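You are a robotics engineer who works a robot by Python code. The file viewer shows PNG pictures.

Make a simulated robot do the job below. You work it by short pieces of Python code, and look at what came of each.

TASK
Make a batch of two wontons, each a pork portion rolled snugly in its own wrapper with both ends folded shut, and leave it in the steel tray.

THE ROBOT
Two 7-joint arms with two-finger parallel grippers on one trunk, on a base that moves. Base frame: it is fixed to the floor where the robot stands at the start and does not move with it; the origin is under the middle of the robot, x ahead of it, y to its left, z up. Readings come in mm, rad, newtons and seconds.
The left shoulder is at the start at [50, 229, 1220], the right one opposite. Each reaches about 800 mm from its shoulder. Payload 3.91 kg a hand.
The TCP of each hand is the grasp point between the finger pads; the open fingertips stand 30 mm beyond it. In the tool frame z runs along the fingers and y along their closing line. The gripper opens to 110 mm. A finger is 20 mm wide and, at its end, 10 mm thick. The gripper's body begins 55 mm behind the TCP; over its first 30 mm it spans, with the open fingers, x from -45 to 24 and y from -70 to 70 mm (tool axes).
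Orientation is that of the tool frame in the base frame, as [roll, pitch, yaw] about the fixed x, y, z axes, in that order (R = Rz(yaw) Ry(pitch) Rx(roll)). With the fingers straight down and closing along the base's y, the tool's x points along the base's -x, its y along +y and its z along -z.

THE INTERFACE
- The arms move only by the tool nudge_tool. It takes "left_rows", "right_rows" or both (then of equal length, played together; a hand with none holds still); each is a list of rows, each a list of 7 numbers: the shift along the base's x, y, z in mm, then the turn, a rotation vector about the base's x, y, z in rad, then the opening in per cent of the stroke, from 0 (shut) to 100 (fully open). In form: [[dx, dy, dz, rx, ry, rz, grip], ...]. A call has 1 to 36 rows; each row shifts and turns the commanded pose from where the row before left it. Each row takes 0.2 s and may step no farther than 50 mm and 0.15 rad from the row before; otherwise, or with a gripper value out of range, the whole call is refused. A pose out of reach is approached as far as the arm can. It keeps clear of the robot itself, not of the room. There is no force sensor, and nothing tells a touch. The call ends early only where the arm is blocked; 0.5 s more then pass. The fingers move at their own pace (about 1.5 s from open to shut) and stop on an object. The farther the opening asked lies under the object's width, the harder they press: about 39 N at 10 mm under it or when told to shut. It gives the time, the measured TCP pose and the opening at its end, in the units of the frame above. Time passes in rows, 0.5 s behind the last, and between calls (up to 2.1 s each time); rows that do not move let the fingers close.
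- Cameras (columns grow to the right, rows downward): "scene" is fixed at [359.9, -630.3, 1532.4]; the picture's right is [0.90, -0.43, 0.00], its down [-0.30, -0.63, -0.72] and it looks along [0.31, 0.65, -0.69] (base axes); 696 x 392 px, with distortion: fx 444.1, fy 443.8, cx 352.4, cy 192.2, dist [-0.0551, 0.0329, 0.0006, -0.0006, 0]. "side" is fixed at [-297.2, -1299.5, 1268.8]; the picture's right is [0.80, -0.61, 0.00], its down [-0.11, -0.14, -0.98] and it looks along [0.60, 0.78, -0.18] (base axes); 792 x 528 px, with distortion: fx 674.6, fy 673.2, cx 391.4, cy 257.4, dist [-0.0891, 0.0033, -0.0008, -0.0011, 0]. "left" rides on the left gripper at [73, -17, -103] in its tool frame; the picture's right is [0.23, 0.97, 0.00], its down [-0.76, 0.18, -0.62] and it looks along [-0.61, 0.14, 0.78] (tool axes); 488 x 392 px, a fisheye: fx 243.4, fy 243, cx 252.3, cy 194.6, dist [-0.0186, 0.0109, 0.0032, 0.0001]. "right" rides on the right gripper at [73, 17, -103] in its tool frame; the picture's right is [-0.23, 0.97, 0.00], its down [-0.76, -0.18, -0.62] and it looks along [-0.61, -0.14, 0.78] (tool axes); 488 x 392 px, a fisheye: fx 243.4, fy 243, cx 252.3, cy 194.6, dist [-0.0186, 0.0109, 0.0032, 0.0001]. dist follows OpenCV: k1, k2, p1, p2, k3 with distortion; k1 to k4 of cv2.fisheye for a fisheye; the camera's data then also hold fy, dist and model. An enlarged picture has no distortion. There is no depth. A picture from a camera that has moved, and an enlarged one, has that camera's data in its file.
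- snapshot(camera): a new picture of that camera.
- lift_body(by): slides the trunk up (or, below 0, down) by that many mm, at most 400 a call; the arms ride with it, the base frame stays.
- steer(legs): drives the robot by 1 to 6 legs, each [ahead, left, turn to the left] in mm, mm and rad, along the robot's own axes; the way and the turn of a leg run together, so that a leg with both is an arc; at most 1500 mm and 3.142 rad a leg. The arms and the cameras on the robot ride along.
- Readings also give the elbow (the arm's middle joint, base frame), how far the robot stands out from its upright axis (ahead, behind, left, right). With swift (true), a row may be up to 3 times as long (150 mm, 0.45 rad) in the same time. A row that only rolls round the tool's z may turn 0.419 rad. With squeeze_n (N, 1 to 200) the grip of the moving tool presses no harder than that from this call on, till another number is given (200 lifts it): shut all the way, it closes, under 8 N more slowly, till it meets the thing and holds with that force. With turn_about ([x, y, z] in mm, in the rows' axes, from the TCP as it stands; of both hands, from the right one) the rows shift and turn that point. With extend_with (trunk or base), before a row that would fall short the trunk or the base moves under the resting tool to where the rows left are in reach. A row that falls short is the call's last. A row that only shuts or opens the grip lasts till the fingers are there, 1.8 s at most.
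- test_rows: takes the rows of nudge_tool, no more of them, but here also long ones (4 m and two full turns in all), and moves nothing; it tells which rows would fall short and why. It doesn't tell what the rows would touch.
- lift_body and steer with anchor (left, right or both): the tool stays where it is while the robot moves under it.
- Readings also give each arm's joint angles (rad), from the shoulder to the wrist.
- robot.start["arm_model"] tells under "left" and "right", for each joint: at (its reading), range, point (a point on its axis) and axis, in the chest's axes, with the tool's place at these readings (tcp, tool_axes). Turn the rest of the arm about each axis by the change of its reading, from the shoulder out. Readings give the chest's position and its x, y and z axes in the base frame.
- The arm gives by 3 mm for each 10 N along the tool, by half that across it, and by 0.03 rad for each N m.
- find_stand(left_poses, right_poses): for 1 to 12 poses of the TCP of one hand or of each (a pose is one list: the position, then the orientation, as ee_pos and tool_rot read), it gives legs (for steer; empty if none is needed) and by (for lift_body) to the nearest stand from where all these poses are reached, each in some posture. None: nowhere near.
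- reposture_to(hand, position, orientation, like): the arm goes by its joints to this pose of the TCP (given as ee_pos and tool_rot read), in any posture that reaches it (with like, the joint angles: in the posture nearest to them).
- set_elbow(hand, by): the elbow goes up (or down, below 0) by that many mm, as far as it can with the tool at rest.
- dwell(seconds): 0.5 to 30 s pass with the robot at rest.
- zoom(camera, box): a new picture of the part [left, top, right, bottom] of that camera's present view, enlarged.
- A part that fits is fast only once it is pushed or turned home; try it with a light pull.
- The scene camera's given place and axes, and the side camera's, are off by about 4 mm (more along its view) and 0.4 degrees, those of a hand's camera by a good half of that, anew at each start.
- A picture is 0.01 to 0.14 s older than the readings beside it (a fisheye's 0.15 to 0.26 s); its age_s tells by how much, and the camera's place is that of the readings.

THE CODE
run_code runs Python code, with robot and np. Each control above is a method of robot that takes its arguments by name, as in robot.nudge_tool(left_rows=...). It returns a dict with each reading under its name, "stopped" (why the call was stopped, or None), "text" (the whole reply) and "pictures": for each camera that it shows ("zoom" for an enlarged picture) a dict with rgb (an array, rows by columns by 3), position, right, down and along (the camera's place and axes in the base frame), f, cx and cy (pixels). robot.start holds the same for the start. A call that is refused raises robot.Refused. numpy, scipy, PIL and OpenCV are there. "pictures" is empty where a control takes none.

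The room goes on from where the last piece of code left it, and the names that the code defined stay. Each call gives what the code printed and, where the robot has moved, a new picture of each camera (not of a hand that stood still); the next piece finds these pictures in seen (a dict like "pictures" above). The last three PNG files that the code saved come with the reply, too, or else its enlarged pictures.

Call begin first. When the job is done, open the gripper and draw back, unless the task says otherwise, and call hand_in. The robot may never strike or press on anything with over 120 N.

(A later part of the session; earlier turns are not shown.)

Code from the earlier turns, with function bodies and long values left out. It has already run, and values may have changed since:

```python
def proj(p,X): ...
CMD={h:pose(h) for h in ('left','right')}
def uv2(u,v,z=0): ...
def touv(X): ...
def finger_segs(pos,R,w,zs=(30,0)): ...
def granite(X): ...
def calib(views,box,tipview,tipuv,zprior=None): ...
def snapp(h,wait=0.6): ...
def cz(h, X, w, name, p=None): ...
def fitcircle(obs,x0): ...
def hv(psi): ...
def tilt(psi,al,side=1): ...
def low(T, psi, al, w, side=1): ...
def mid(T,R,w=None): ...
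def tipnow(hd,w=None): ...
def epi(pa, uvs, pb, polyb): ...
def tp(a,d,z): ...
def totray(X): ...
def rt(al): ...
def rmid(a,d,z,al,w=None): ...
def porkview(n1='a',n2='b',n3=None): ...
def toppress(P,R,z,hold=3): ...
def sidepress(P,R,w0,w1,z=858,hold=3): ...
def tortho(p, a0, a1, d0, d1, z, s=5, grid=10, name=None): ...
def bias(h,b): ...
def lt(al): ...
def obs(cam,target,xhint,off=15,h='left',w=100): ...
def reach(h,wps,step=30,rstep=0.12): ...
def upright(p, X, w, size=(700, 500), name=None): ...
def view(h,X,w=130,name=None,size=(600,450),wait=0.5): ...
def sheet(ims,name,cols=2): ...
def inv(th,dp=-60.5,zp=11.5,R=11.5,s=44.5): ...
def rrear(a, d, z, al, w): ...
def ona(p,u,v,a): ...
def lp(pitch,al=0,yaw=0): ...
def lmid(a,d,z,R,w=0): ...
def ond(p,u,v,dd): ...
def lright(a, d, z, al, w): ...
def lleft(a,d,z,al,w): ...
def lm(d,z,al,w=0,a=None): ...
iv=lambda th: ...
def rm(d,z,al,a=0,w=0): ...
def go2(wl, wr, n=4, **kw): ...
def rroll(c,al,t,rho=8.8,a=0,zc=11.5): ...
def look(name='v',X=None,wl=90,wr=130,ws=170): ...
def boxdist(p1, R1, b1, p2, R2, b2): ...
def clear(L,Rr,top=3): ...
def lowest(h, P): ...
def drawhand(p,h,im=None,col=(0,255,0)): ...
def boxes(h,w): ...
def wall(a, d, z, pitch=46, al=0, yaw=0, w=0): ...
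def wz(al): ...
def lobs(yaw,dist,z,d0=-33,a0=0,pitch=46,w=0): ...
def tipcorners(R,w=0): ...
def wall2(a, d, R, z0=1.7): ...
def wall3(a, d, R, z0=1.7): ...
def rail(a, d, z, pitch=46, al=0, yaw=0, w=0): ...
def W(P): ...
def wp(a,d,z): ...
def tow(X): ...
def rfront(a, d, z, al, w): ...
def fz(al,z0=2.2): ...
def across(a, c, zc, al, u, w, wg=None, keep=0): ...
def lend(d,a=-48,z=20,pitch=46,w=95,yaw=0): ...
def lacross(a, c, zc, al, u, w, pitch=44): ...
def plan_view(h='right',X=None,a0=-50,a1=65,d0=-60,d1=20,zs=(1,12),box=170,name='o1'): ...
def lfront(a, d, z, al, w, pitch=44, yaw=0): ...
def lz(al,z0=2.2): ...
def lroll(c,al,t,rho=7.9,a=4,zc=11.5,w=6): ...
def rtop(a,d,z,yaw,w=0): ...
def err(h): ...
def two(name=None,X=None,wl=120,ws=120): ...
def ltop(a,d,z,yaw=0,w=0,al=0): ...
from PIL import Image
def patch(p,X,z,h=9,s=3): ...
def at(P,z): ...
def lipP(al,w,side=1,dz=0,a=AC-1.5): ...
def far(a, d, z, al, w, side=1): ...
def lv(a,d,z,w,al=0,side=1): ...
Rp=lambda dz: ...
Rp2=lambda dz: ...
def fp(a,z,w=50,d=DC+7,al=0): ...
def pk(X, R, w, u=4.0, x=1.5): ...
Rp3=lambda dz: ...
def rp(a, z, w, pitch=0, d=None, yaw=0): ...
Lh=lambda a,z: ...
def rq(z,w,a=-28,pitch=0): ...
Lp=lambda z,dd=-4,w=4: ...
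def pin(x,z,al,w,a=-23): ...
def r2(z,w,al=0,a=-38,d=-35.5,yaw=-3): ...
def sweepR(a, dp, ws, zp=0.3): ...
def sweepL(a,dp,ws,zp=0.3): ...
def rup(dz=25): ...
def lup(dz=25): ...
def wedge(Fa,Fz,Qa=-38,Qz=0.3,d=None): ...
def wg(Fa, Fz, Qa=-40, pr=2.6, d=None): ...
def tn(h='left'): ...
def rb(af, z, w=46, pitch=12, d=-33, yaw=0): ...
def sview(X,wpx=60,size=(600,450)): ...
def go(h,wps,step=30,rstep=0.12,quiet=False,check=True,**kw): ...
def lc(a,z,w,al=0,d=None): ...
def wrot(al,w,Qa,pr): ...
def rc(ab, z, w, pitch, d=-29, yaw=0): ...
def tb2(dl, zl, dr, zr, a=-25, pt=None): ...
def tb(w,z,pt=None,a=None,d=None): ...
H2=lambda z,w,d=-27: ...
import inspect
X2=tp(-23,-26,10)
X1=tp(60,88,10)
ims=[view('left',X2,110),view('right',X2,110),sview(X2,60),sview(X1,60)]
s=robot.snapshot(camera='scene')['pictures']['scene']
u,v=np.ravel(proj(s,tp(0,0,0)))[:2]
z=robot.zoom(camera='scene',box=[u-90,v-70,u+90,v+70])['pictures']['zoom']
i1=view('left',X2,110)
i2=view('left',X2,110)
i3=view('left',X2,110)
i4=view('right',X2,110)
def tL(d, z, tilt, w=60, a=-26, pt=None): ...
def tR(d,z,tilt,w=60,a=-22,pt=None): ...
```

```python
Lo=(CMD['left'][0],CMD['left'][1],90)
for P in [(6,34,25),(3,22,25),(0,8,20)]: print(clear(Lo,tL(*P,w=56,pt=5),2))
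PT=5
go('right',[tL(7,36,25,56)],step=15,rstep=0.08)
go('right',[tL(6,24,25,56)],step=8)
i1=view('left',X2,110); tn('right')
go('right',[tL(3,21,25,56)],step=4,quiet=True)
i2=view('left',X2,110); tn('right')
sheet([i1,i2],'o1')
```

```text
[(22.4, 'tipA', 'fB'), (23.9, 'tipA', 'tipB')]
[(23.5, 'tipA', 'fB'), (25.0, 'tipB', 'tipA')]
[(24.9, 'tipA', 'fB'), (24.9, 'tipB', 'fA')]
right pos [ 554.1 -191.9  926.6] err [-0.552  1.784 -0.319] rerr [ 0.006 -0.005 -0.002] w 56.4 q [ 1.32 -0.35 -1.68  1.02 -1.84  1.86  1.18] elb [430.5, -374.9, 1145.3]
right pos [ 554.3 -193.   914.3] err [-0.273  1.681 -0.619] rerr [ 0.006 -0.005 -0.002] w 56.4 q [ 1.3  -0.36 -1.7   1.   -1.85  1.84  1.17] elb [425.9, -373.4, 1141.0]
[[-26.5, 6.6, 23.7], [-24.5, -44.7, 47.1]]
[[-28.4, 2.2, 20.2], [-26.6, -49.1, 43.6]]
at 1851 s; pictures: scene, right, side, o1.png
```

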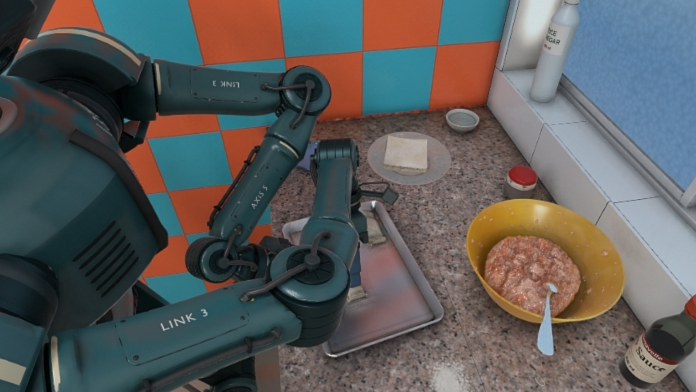

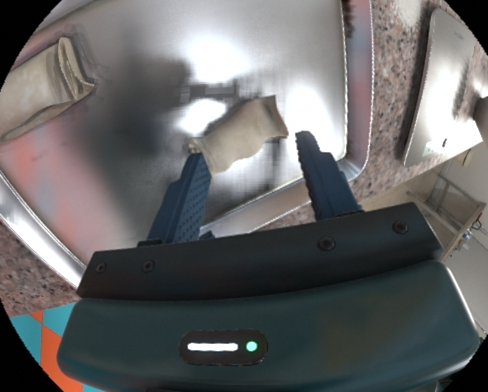

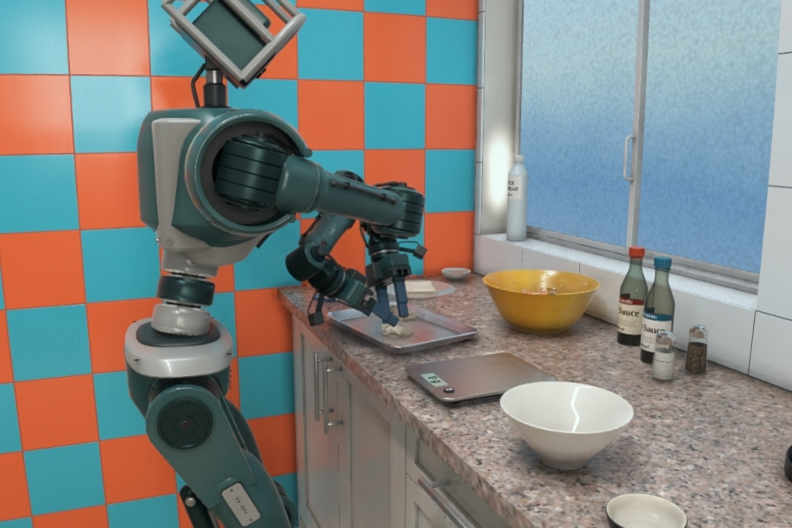

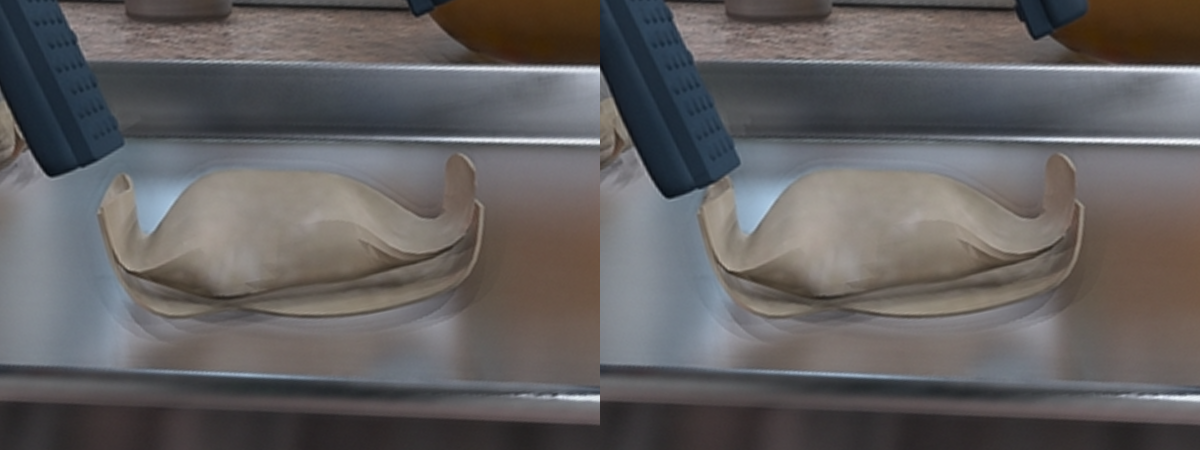

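```python
ims=[]
for P in [(4.5,19,25),(1,17.5,25),(-1.5,15.5,25),(-2,13,25)]:
    go('right',[tL(*P,56)],step=3,quiet=True)
    ims.append(view('left',X2,110)); tn('right')
sheet(ims,'o1')
```

```text
[[-27.1, 4.8, 18.5], [-25.2, -46.5, 41.9]]
[[-26.9, 1.2, 16.7], [-24.9, -50.0, 40.2]]
[[-26.1, -0.0, 14.1], [-24.1, -51.3, 37.6]]
[[-27.6, -1.7, 12.7], [-25.6, -52.7, 36.0]]
at 1856 s; pictures: scene, right, side, o1.png
```

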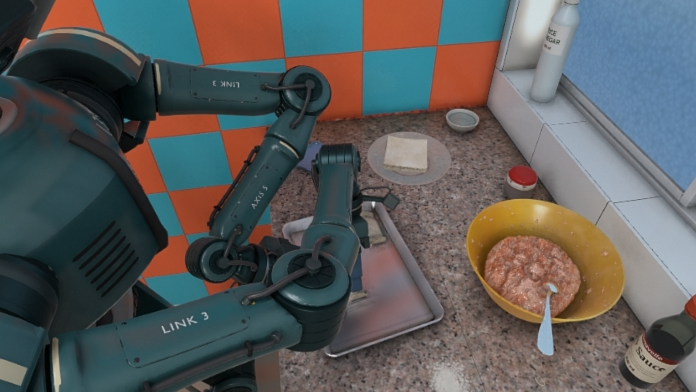

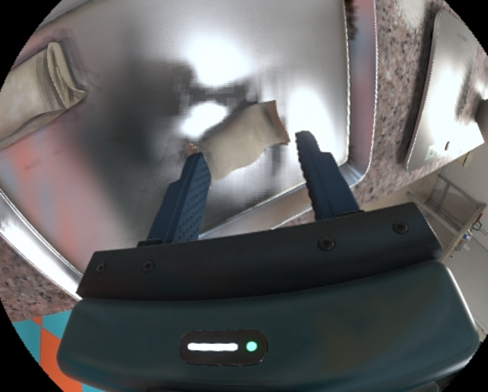

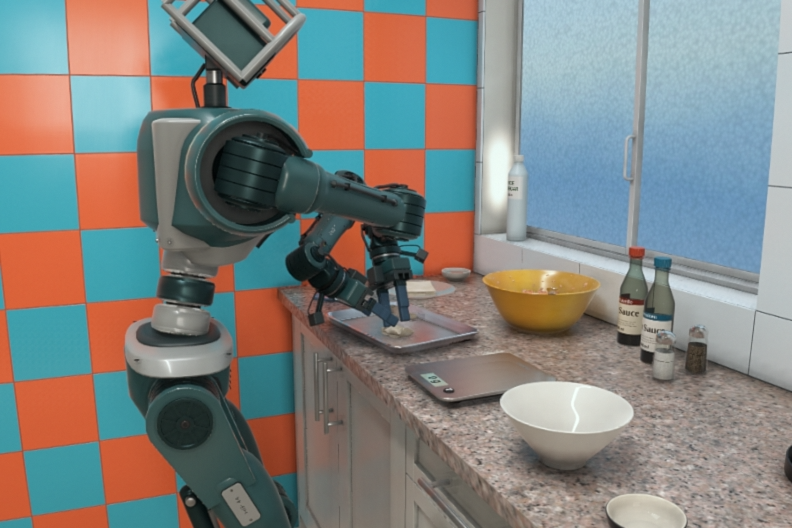

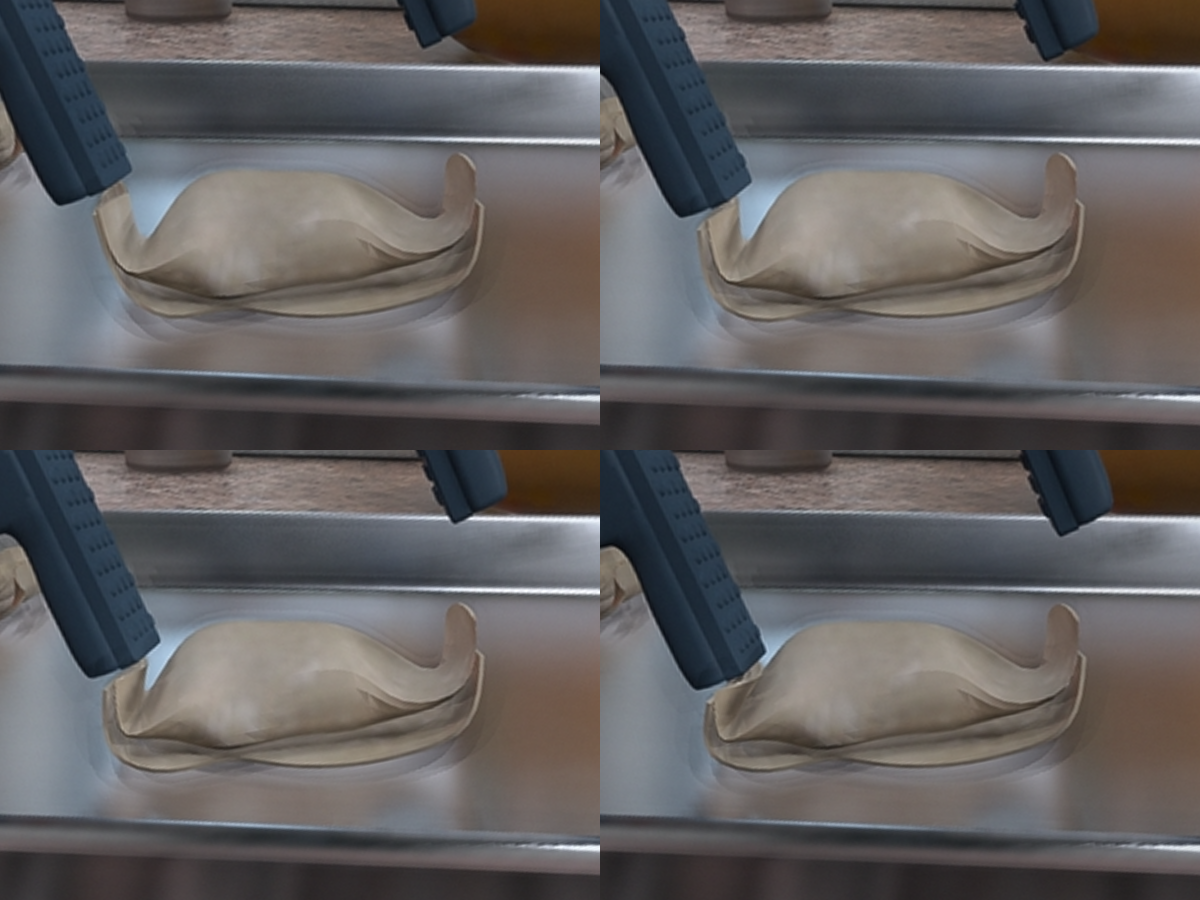

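```python
ims=[]
for P in [(-2.5,10.5,22),(-2,8.5,18),(-1.5,6.5,14)]:
    go('right',[tL(*P,56)],step=3,rstep=0.03,quiet=True)
    ims.append(view('left',X2,110)); tn('right')
ims.append(view('right',X2,110))
sheet(ims,'o1')
```

```text
[[-26.5, -2.6, 10.4], [-25.0, -54.6, 31.3]]
[[-25.8, -2.5, 8.8], [-24.9, -55.9, 25.8]]
[[-26.8, -0.8, 7.4], [-25.8, -55.3, 20.7]]
at 1860 s; pictures: scene, right, side, o1.png
```

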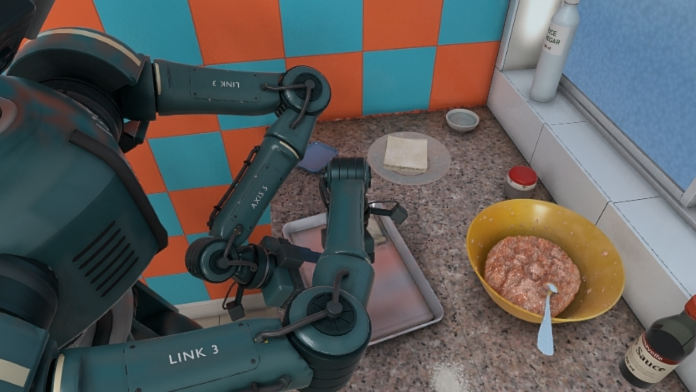

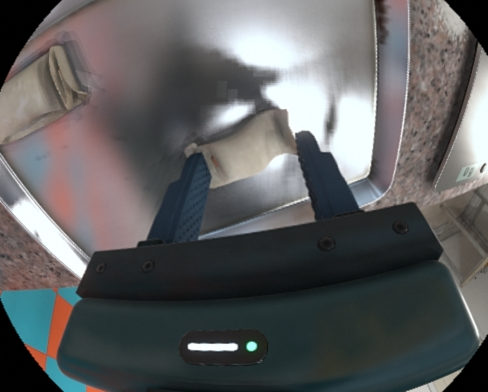

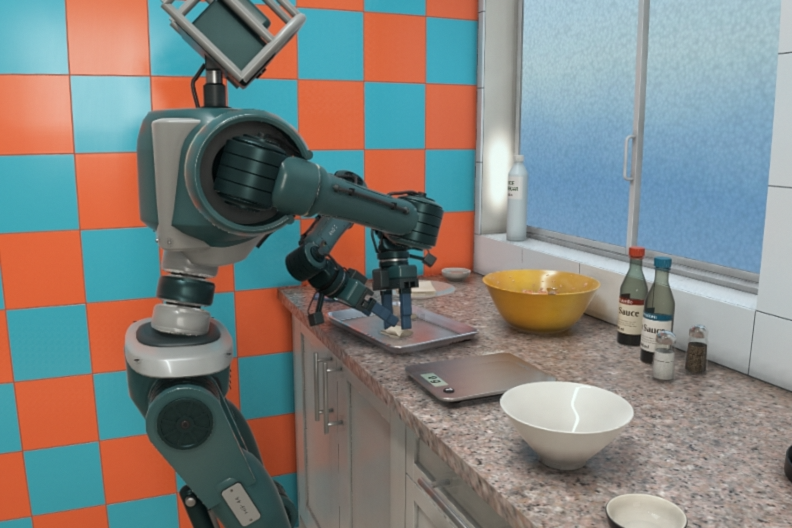

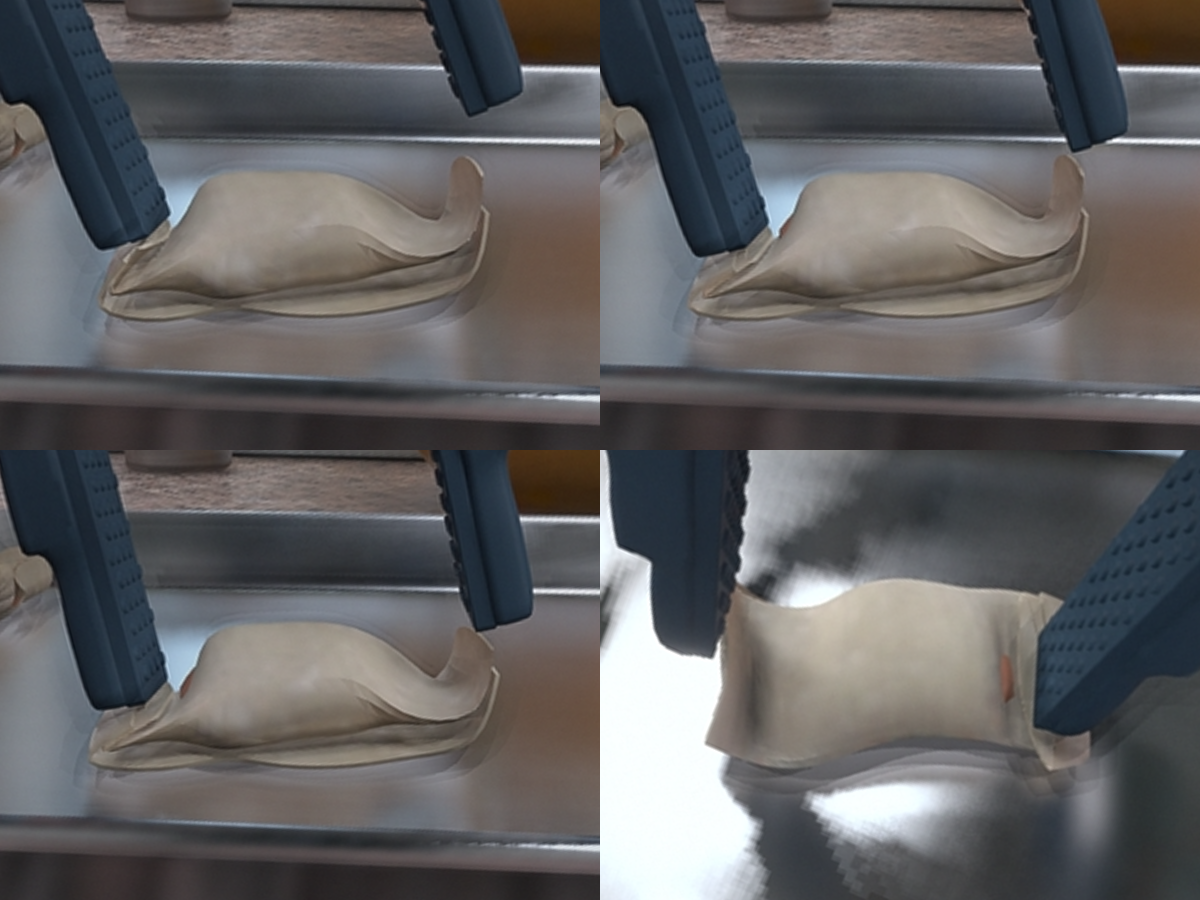

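```python
ims=[]
go('right',[tL(-1,10,20,56)],step=3,rstep=0.04,quiet=True)
ims.append(view('left',X2,110))
go('right',[tL(-3,16,20,56),tL(-4,34,15,56)],step=5,rstep=0.04,quiet=True)
ims.append(view('left',X2,110)); tn('right')
ims.append(view('right',X2,110)); ims.append(sview(X2,60))
sheet(ims,'o1')
```

```text
[[-25.3, -3.3, 32.4], [-24.4, -57.6, 46.6]]
at 1864 s; pictures: scene, right, side, o1.png
```

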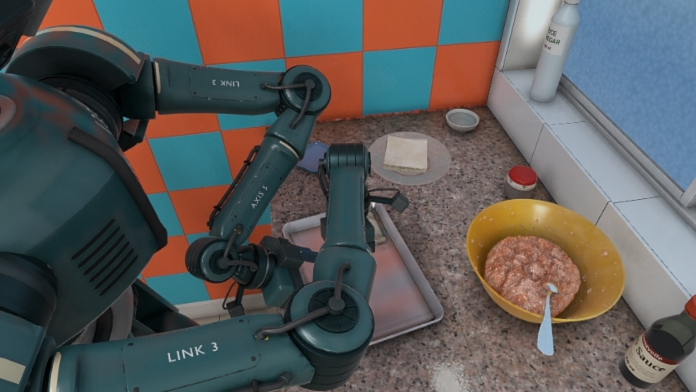

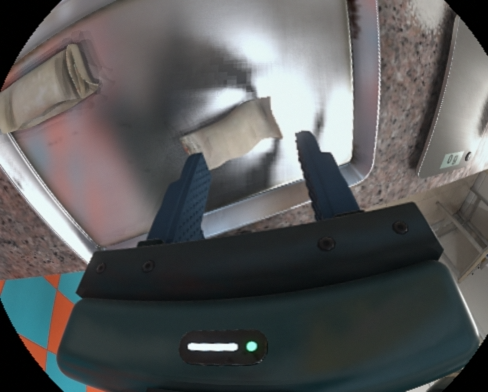

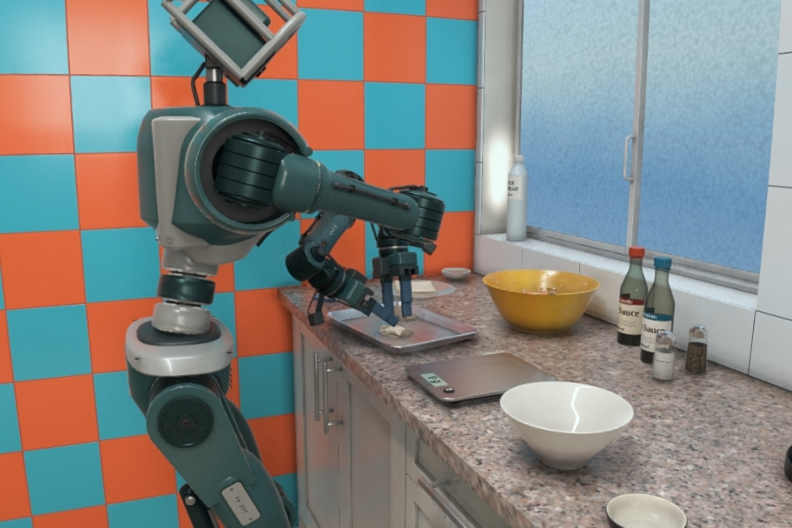

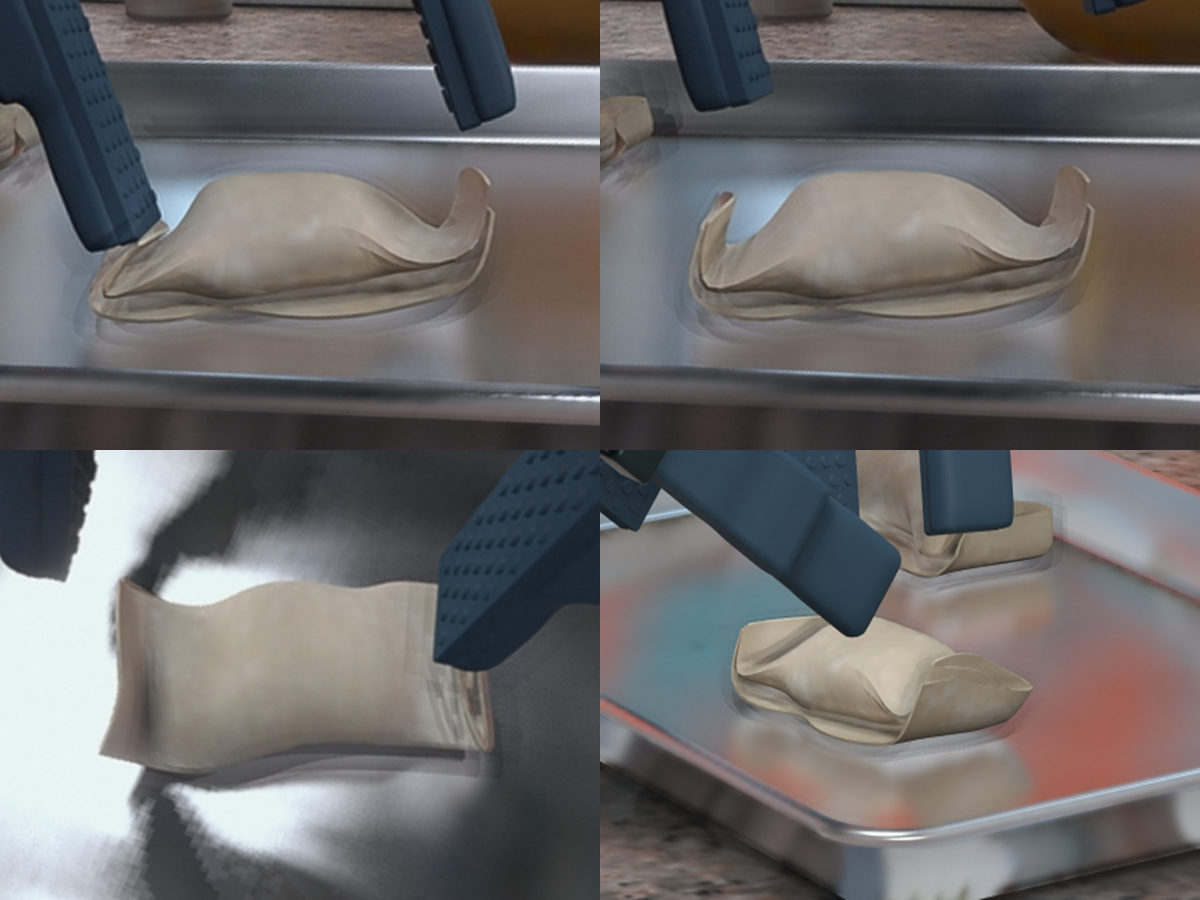

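```python
for P in [(-58,34,25),(-57,21,25),(-52,6.5,14)]: print(clear(Lo,tR(*P,w=72,a=-22),2))
go('right',[tR(-58,38,0,72),tR(-58,34,25,72)],step=15,rstep=0.08)
ims=[]
for P in [(-58,23,25),(-57,20,25),(-54,17.8,25),(-51.5,15,25)]:
    go('right',[tR(*P,72)],step=4,quiet=True)
    ims.append(view('left',X2,110)); tn('right')
sheet(ims,'o1')
```

```text
[(26.1, 'tipB', 'fA'), (27.6, 'tipB', 'tipA')]
[(27.2, 'tipB', 'fA'), (28.7, 'tipA', 'tipB')]
[(29.1, 'tipA', 'fB'), (29.1, 'tipB', 'fA')]
right pos [ 553.3 -223.9  927.1] err [-2.801  2.351 -1.2  ] rerr [ 0.005 -0.004 -0.007] w 72.0 q [ 1.08  0.22 -1.34  1.55 -1.76  1.32  1.04] elb [381.8, -542.3, 1080.8]
[[-20.0, 6.8, 51.6], [-23.0, -58.3, 21.1]]
[[-20.1, 6.9, 49.8], [-23.1, -58.2, 19.3]]
[[-21.9, 10.3, 47.2], [-24.9, -54.9, 16.7]]
[[-20.7, 13.0, 44.5], [-23.7, -52.2, 14.0]]
at 1871 s; pictures: scene, right, side, o1.png
```

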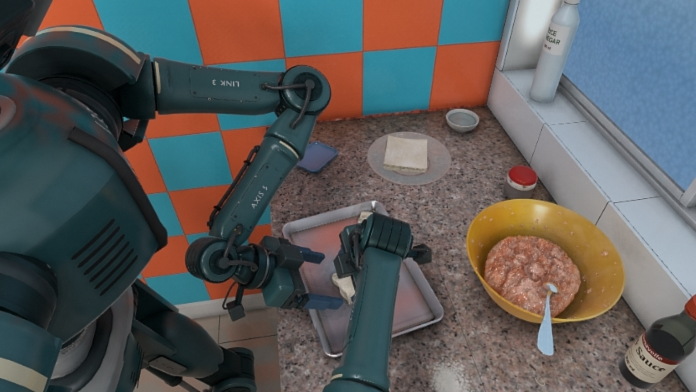

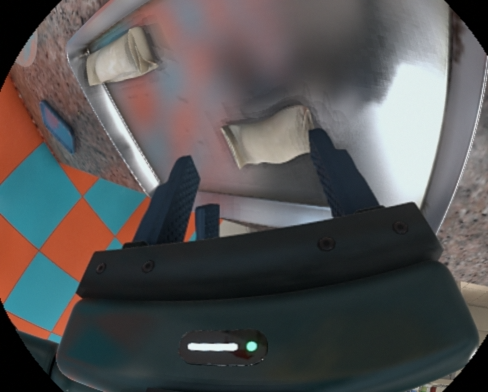

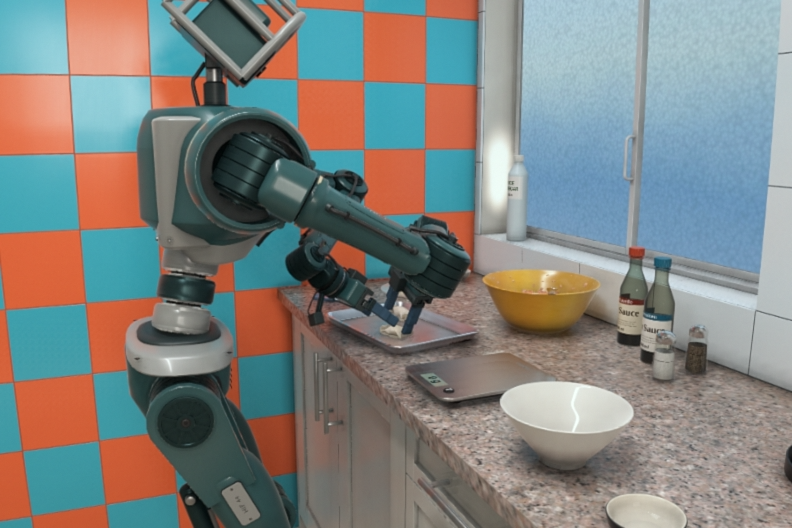

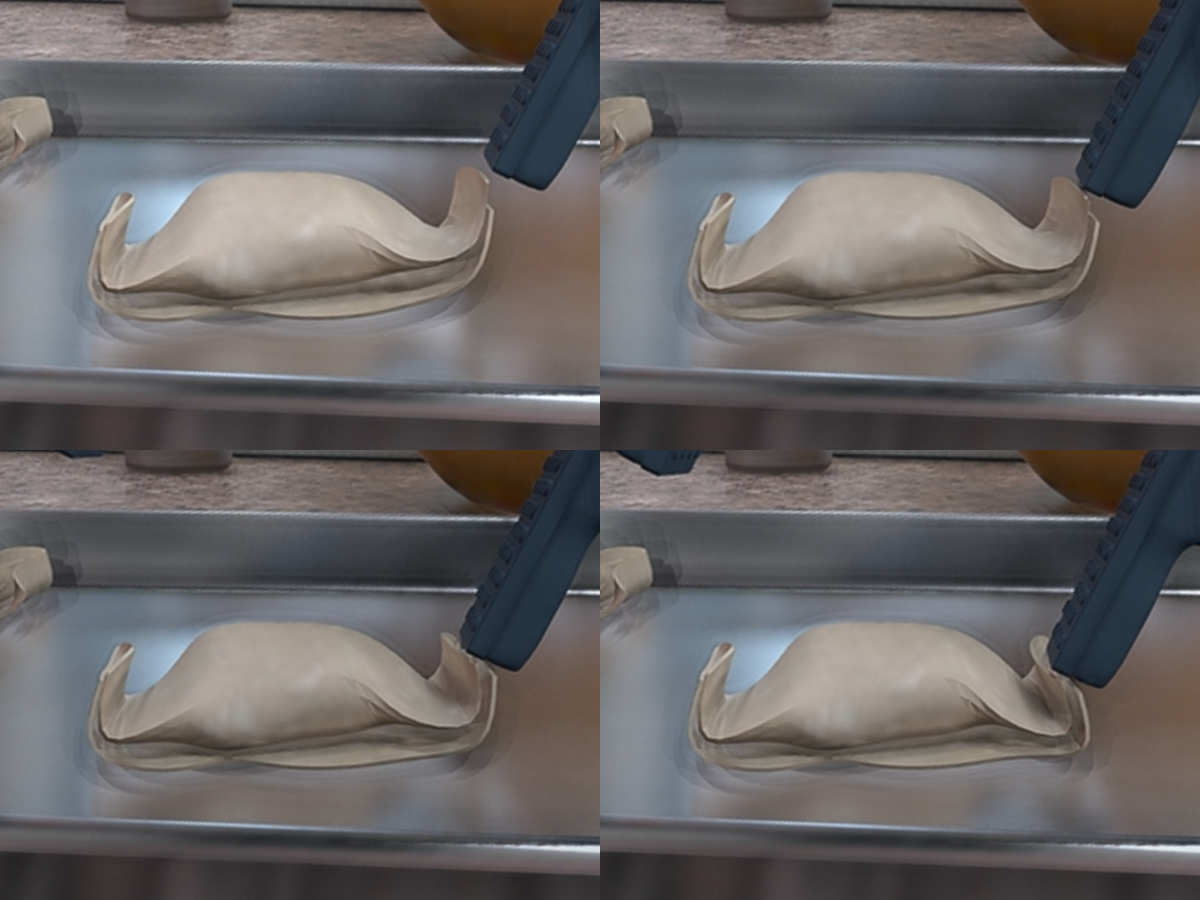

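```python
ims=[]
for P in [(-49.5,13,25),(-49,10.5,22),(-49.5,8.5,18),(-50.5,6.5,14)]:
    go('right',[tR(*P,72,a=-20.5)],step=3,rstep=0.03,quiet=True)
    ims.append(view('left',X2,110)); tn('right')
ims.append(view('right',X2,110)); ims.append(sview(X2,60))
sheet(ims,'o1')
```

```text
[[-18.6, 15.1, 42.6], [-21.6, -50.1, 12.1]]
[[-19.0, 16.8, 36.6], [-21.6, -49.9, 9.6]]
[[-19.7, 18.4, 30.1], [-22.1, -49.9, 7.7]]
[[-19.7, 19.9, 24.1], [-21.6, -49.9, 6.4]]
at 1877 s; pictures: scene, right, side, o1.png
```

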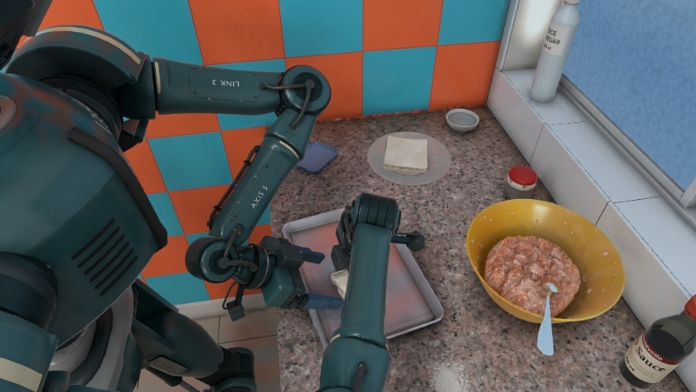

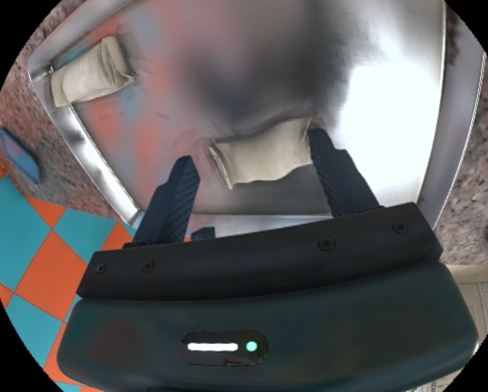

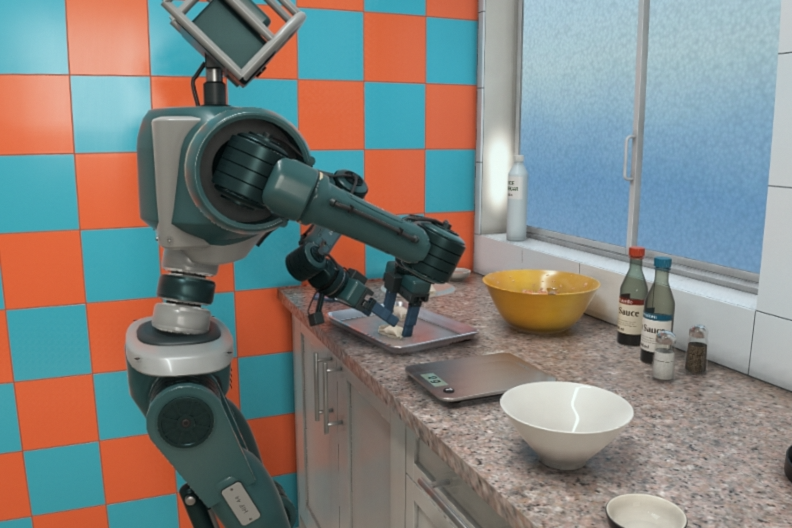

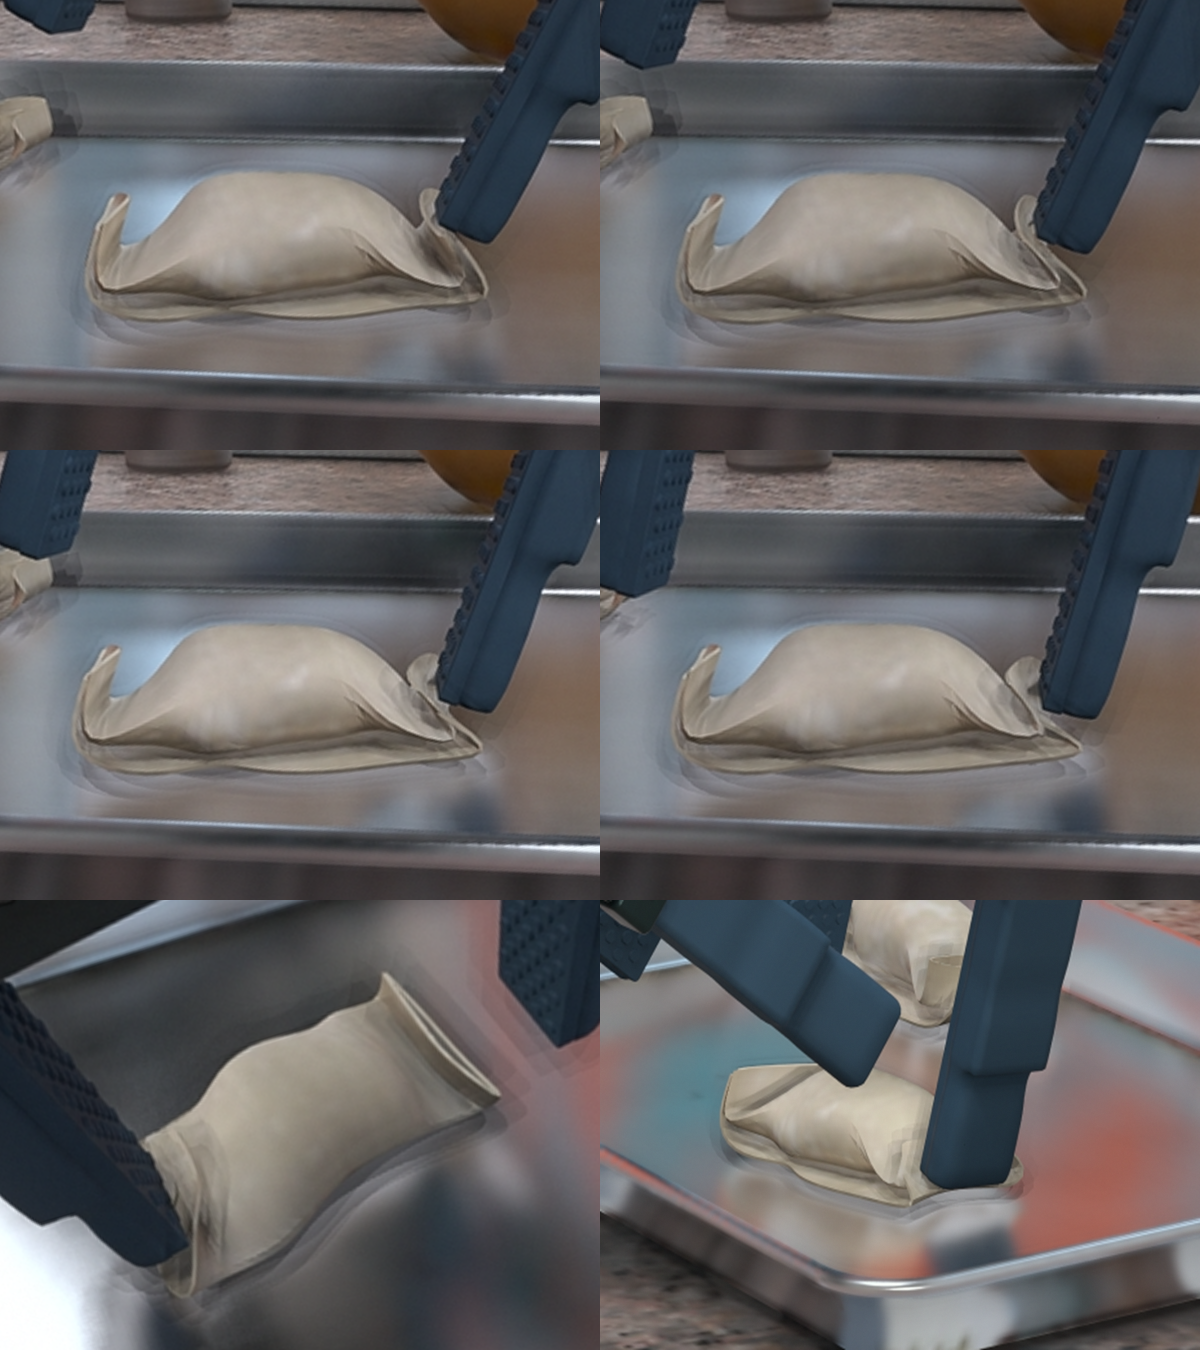

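```python
ims=[]
go('right',[tR(-48.5,13,22,72,a=-20.5)],step=3,rstep=0.04,quiet=True)
go('right',[tR(-47.5,14,24,72,a=-11)],step=3,rstep=0.04,quiet=True)
ims.append(sview(X2,60)); ims.append(view('left',X2,110)); tn('right')
for P in [(-46.5,10.5,22),(-47,7.5,17)]:
    go('right',[tR(*P,72,a=-11)],step=3,rstep=0.03,quiet=True)
    tn('right')
ims.append(sview(X2,60)); ims.append(view('left',X2,110))
sheet(ims,'o1')
```

```text
[[-10.3, 17.8, 41.5], [-13.0, -47.8, 12.0]]
[[-9.5, 20.1, 36.8], [-12.3, -46.4, 9.4]]
[[-9.8, 19.8, 27.9], [-12.0, -49.0, 6.7]]
at 1882 s; pictures: scene, right, side, o1.png
```

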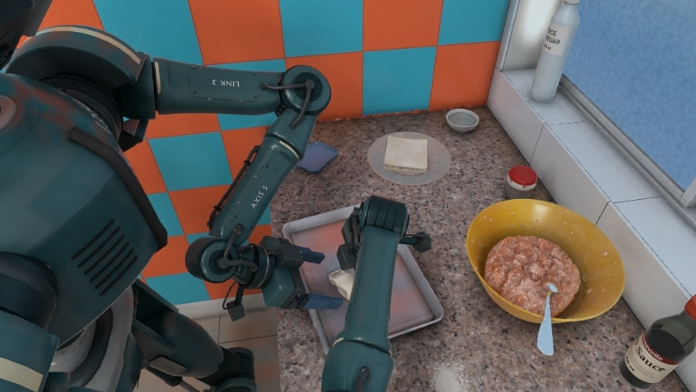

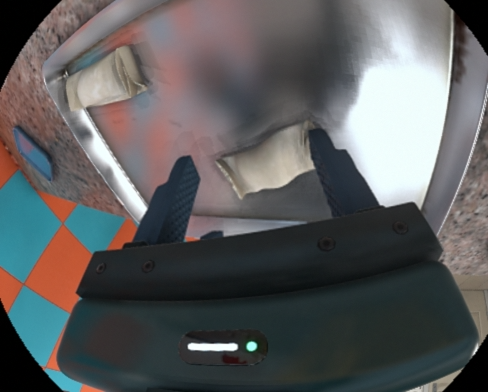

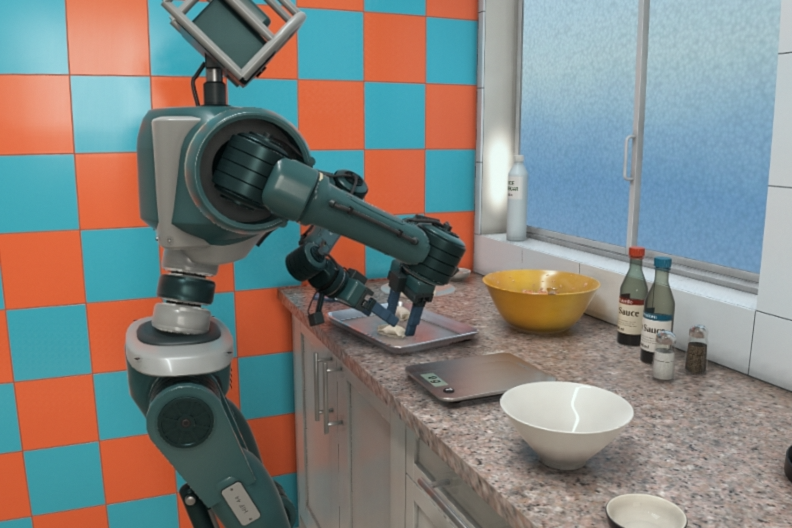

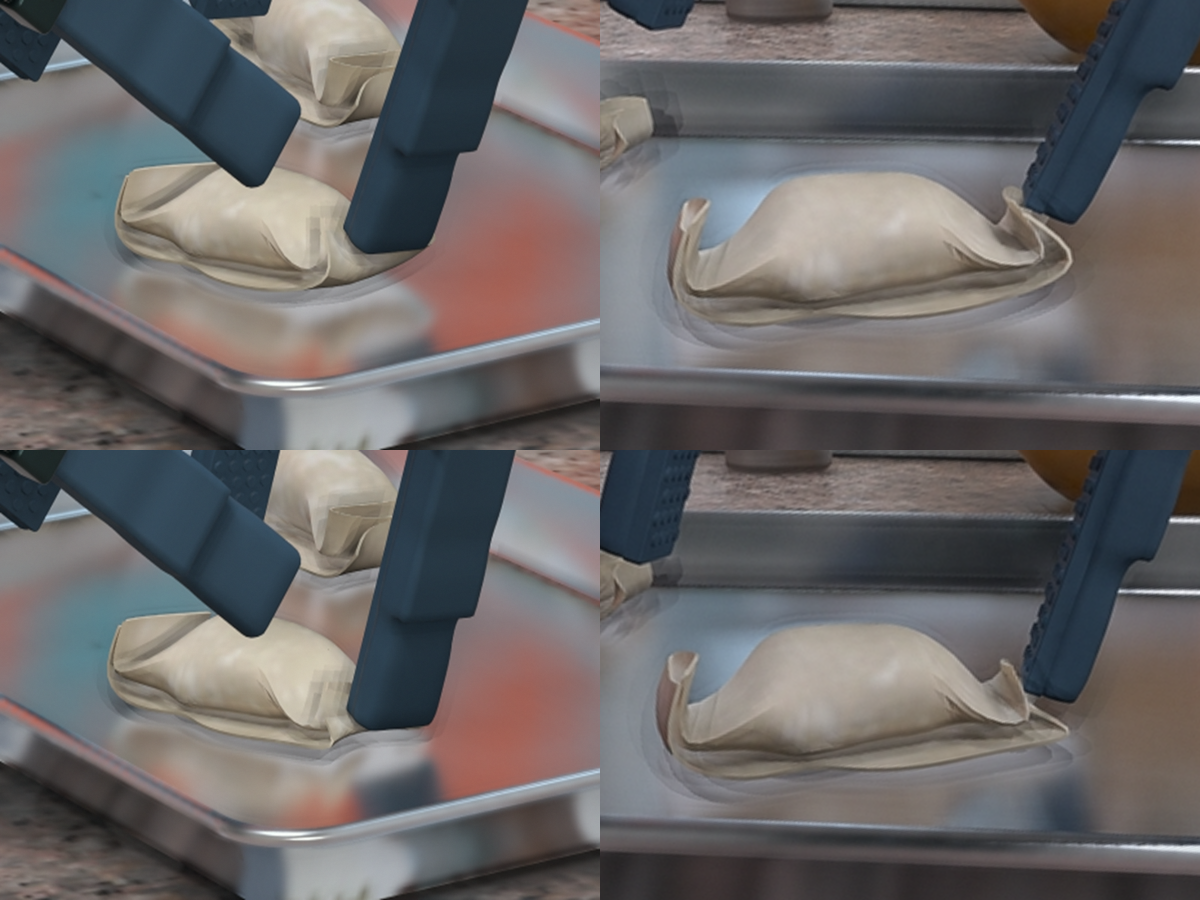

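```python
go('right',[tR(-47,12,20,72,a=-11),tR(-48,36,10,72,a=-11)],step=5,rstep=0.04,quiet=True)
ims=[view('left',X2,110),view('right',X2,110),sview(X2,60)]
sheet(ims,'o1')
z=plan_view('right',a0=-55,a1=15,d0=-70,d1=25,zs=(2,14),box=190,name='o2')
```

```text
cam [ 71. -56. 161.]
at 1886 s; pictures: scene, right, side, o1.png, o2.png
```

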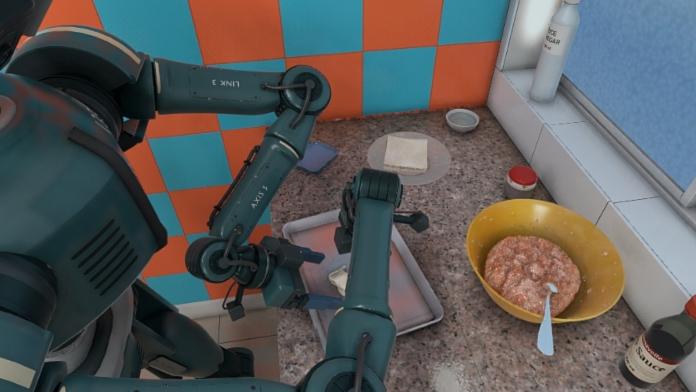

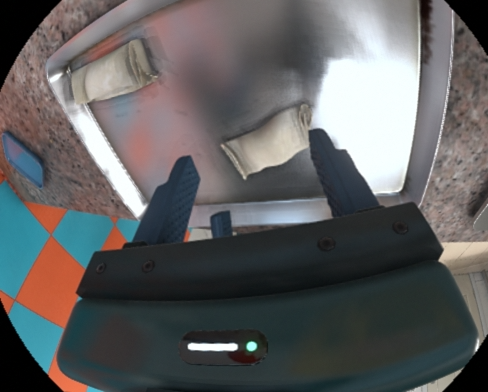

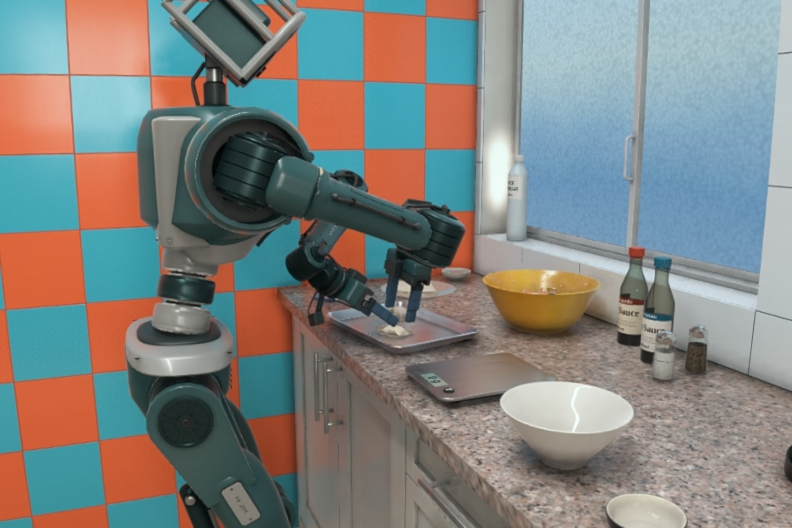

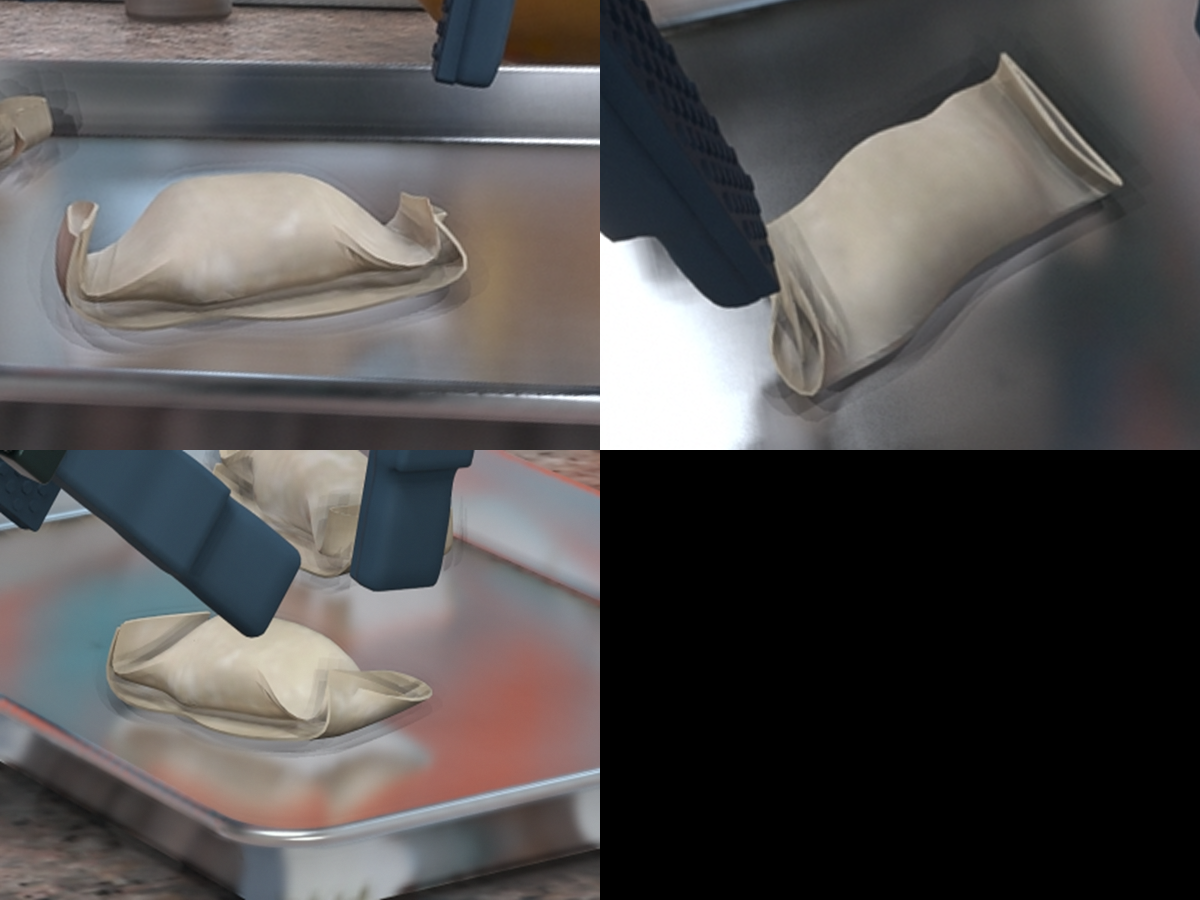

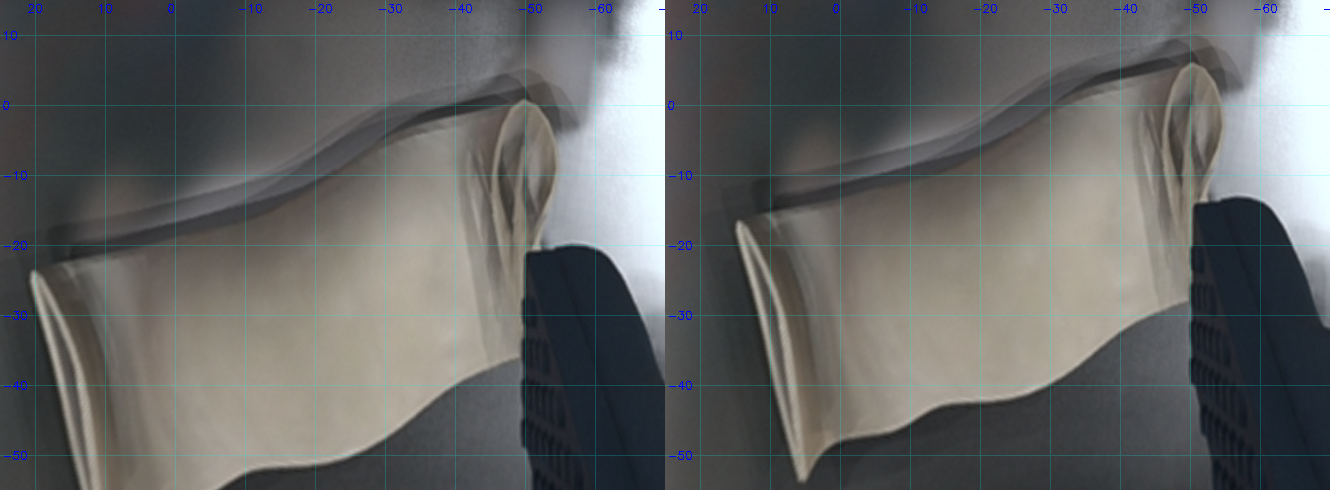

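```python
X2=tp(-23,-21,10)
ims=[]
go('right',[tR(-48,26,24,72,a=-4)],step=8,rstep=0.06,quiet=True)
for P in [(-47,19,24),(-44.5,15.5,24),(-43.5,12,22)]:
    go('right',[tR(*P,72,a=-4)],step=3,rstep=0.03,quiet=True)
    tn('right'); ims+=[view('left',X2,110),sview(X2,60)]
sheet(ims,'o1')
```

```text
[[-2.2, 17.3, 47.6], [-4.9, -48.2, 17.8]]
[[-3.6, 21.0, 44.8], [-6.3, -44.5, 15.0]]
[[-2.5, 24.0, 39.0], [-5.3, -42.6, 11.8]]
at 1891 s; pictures: scene, right, side, o1.png
```

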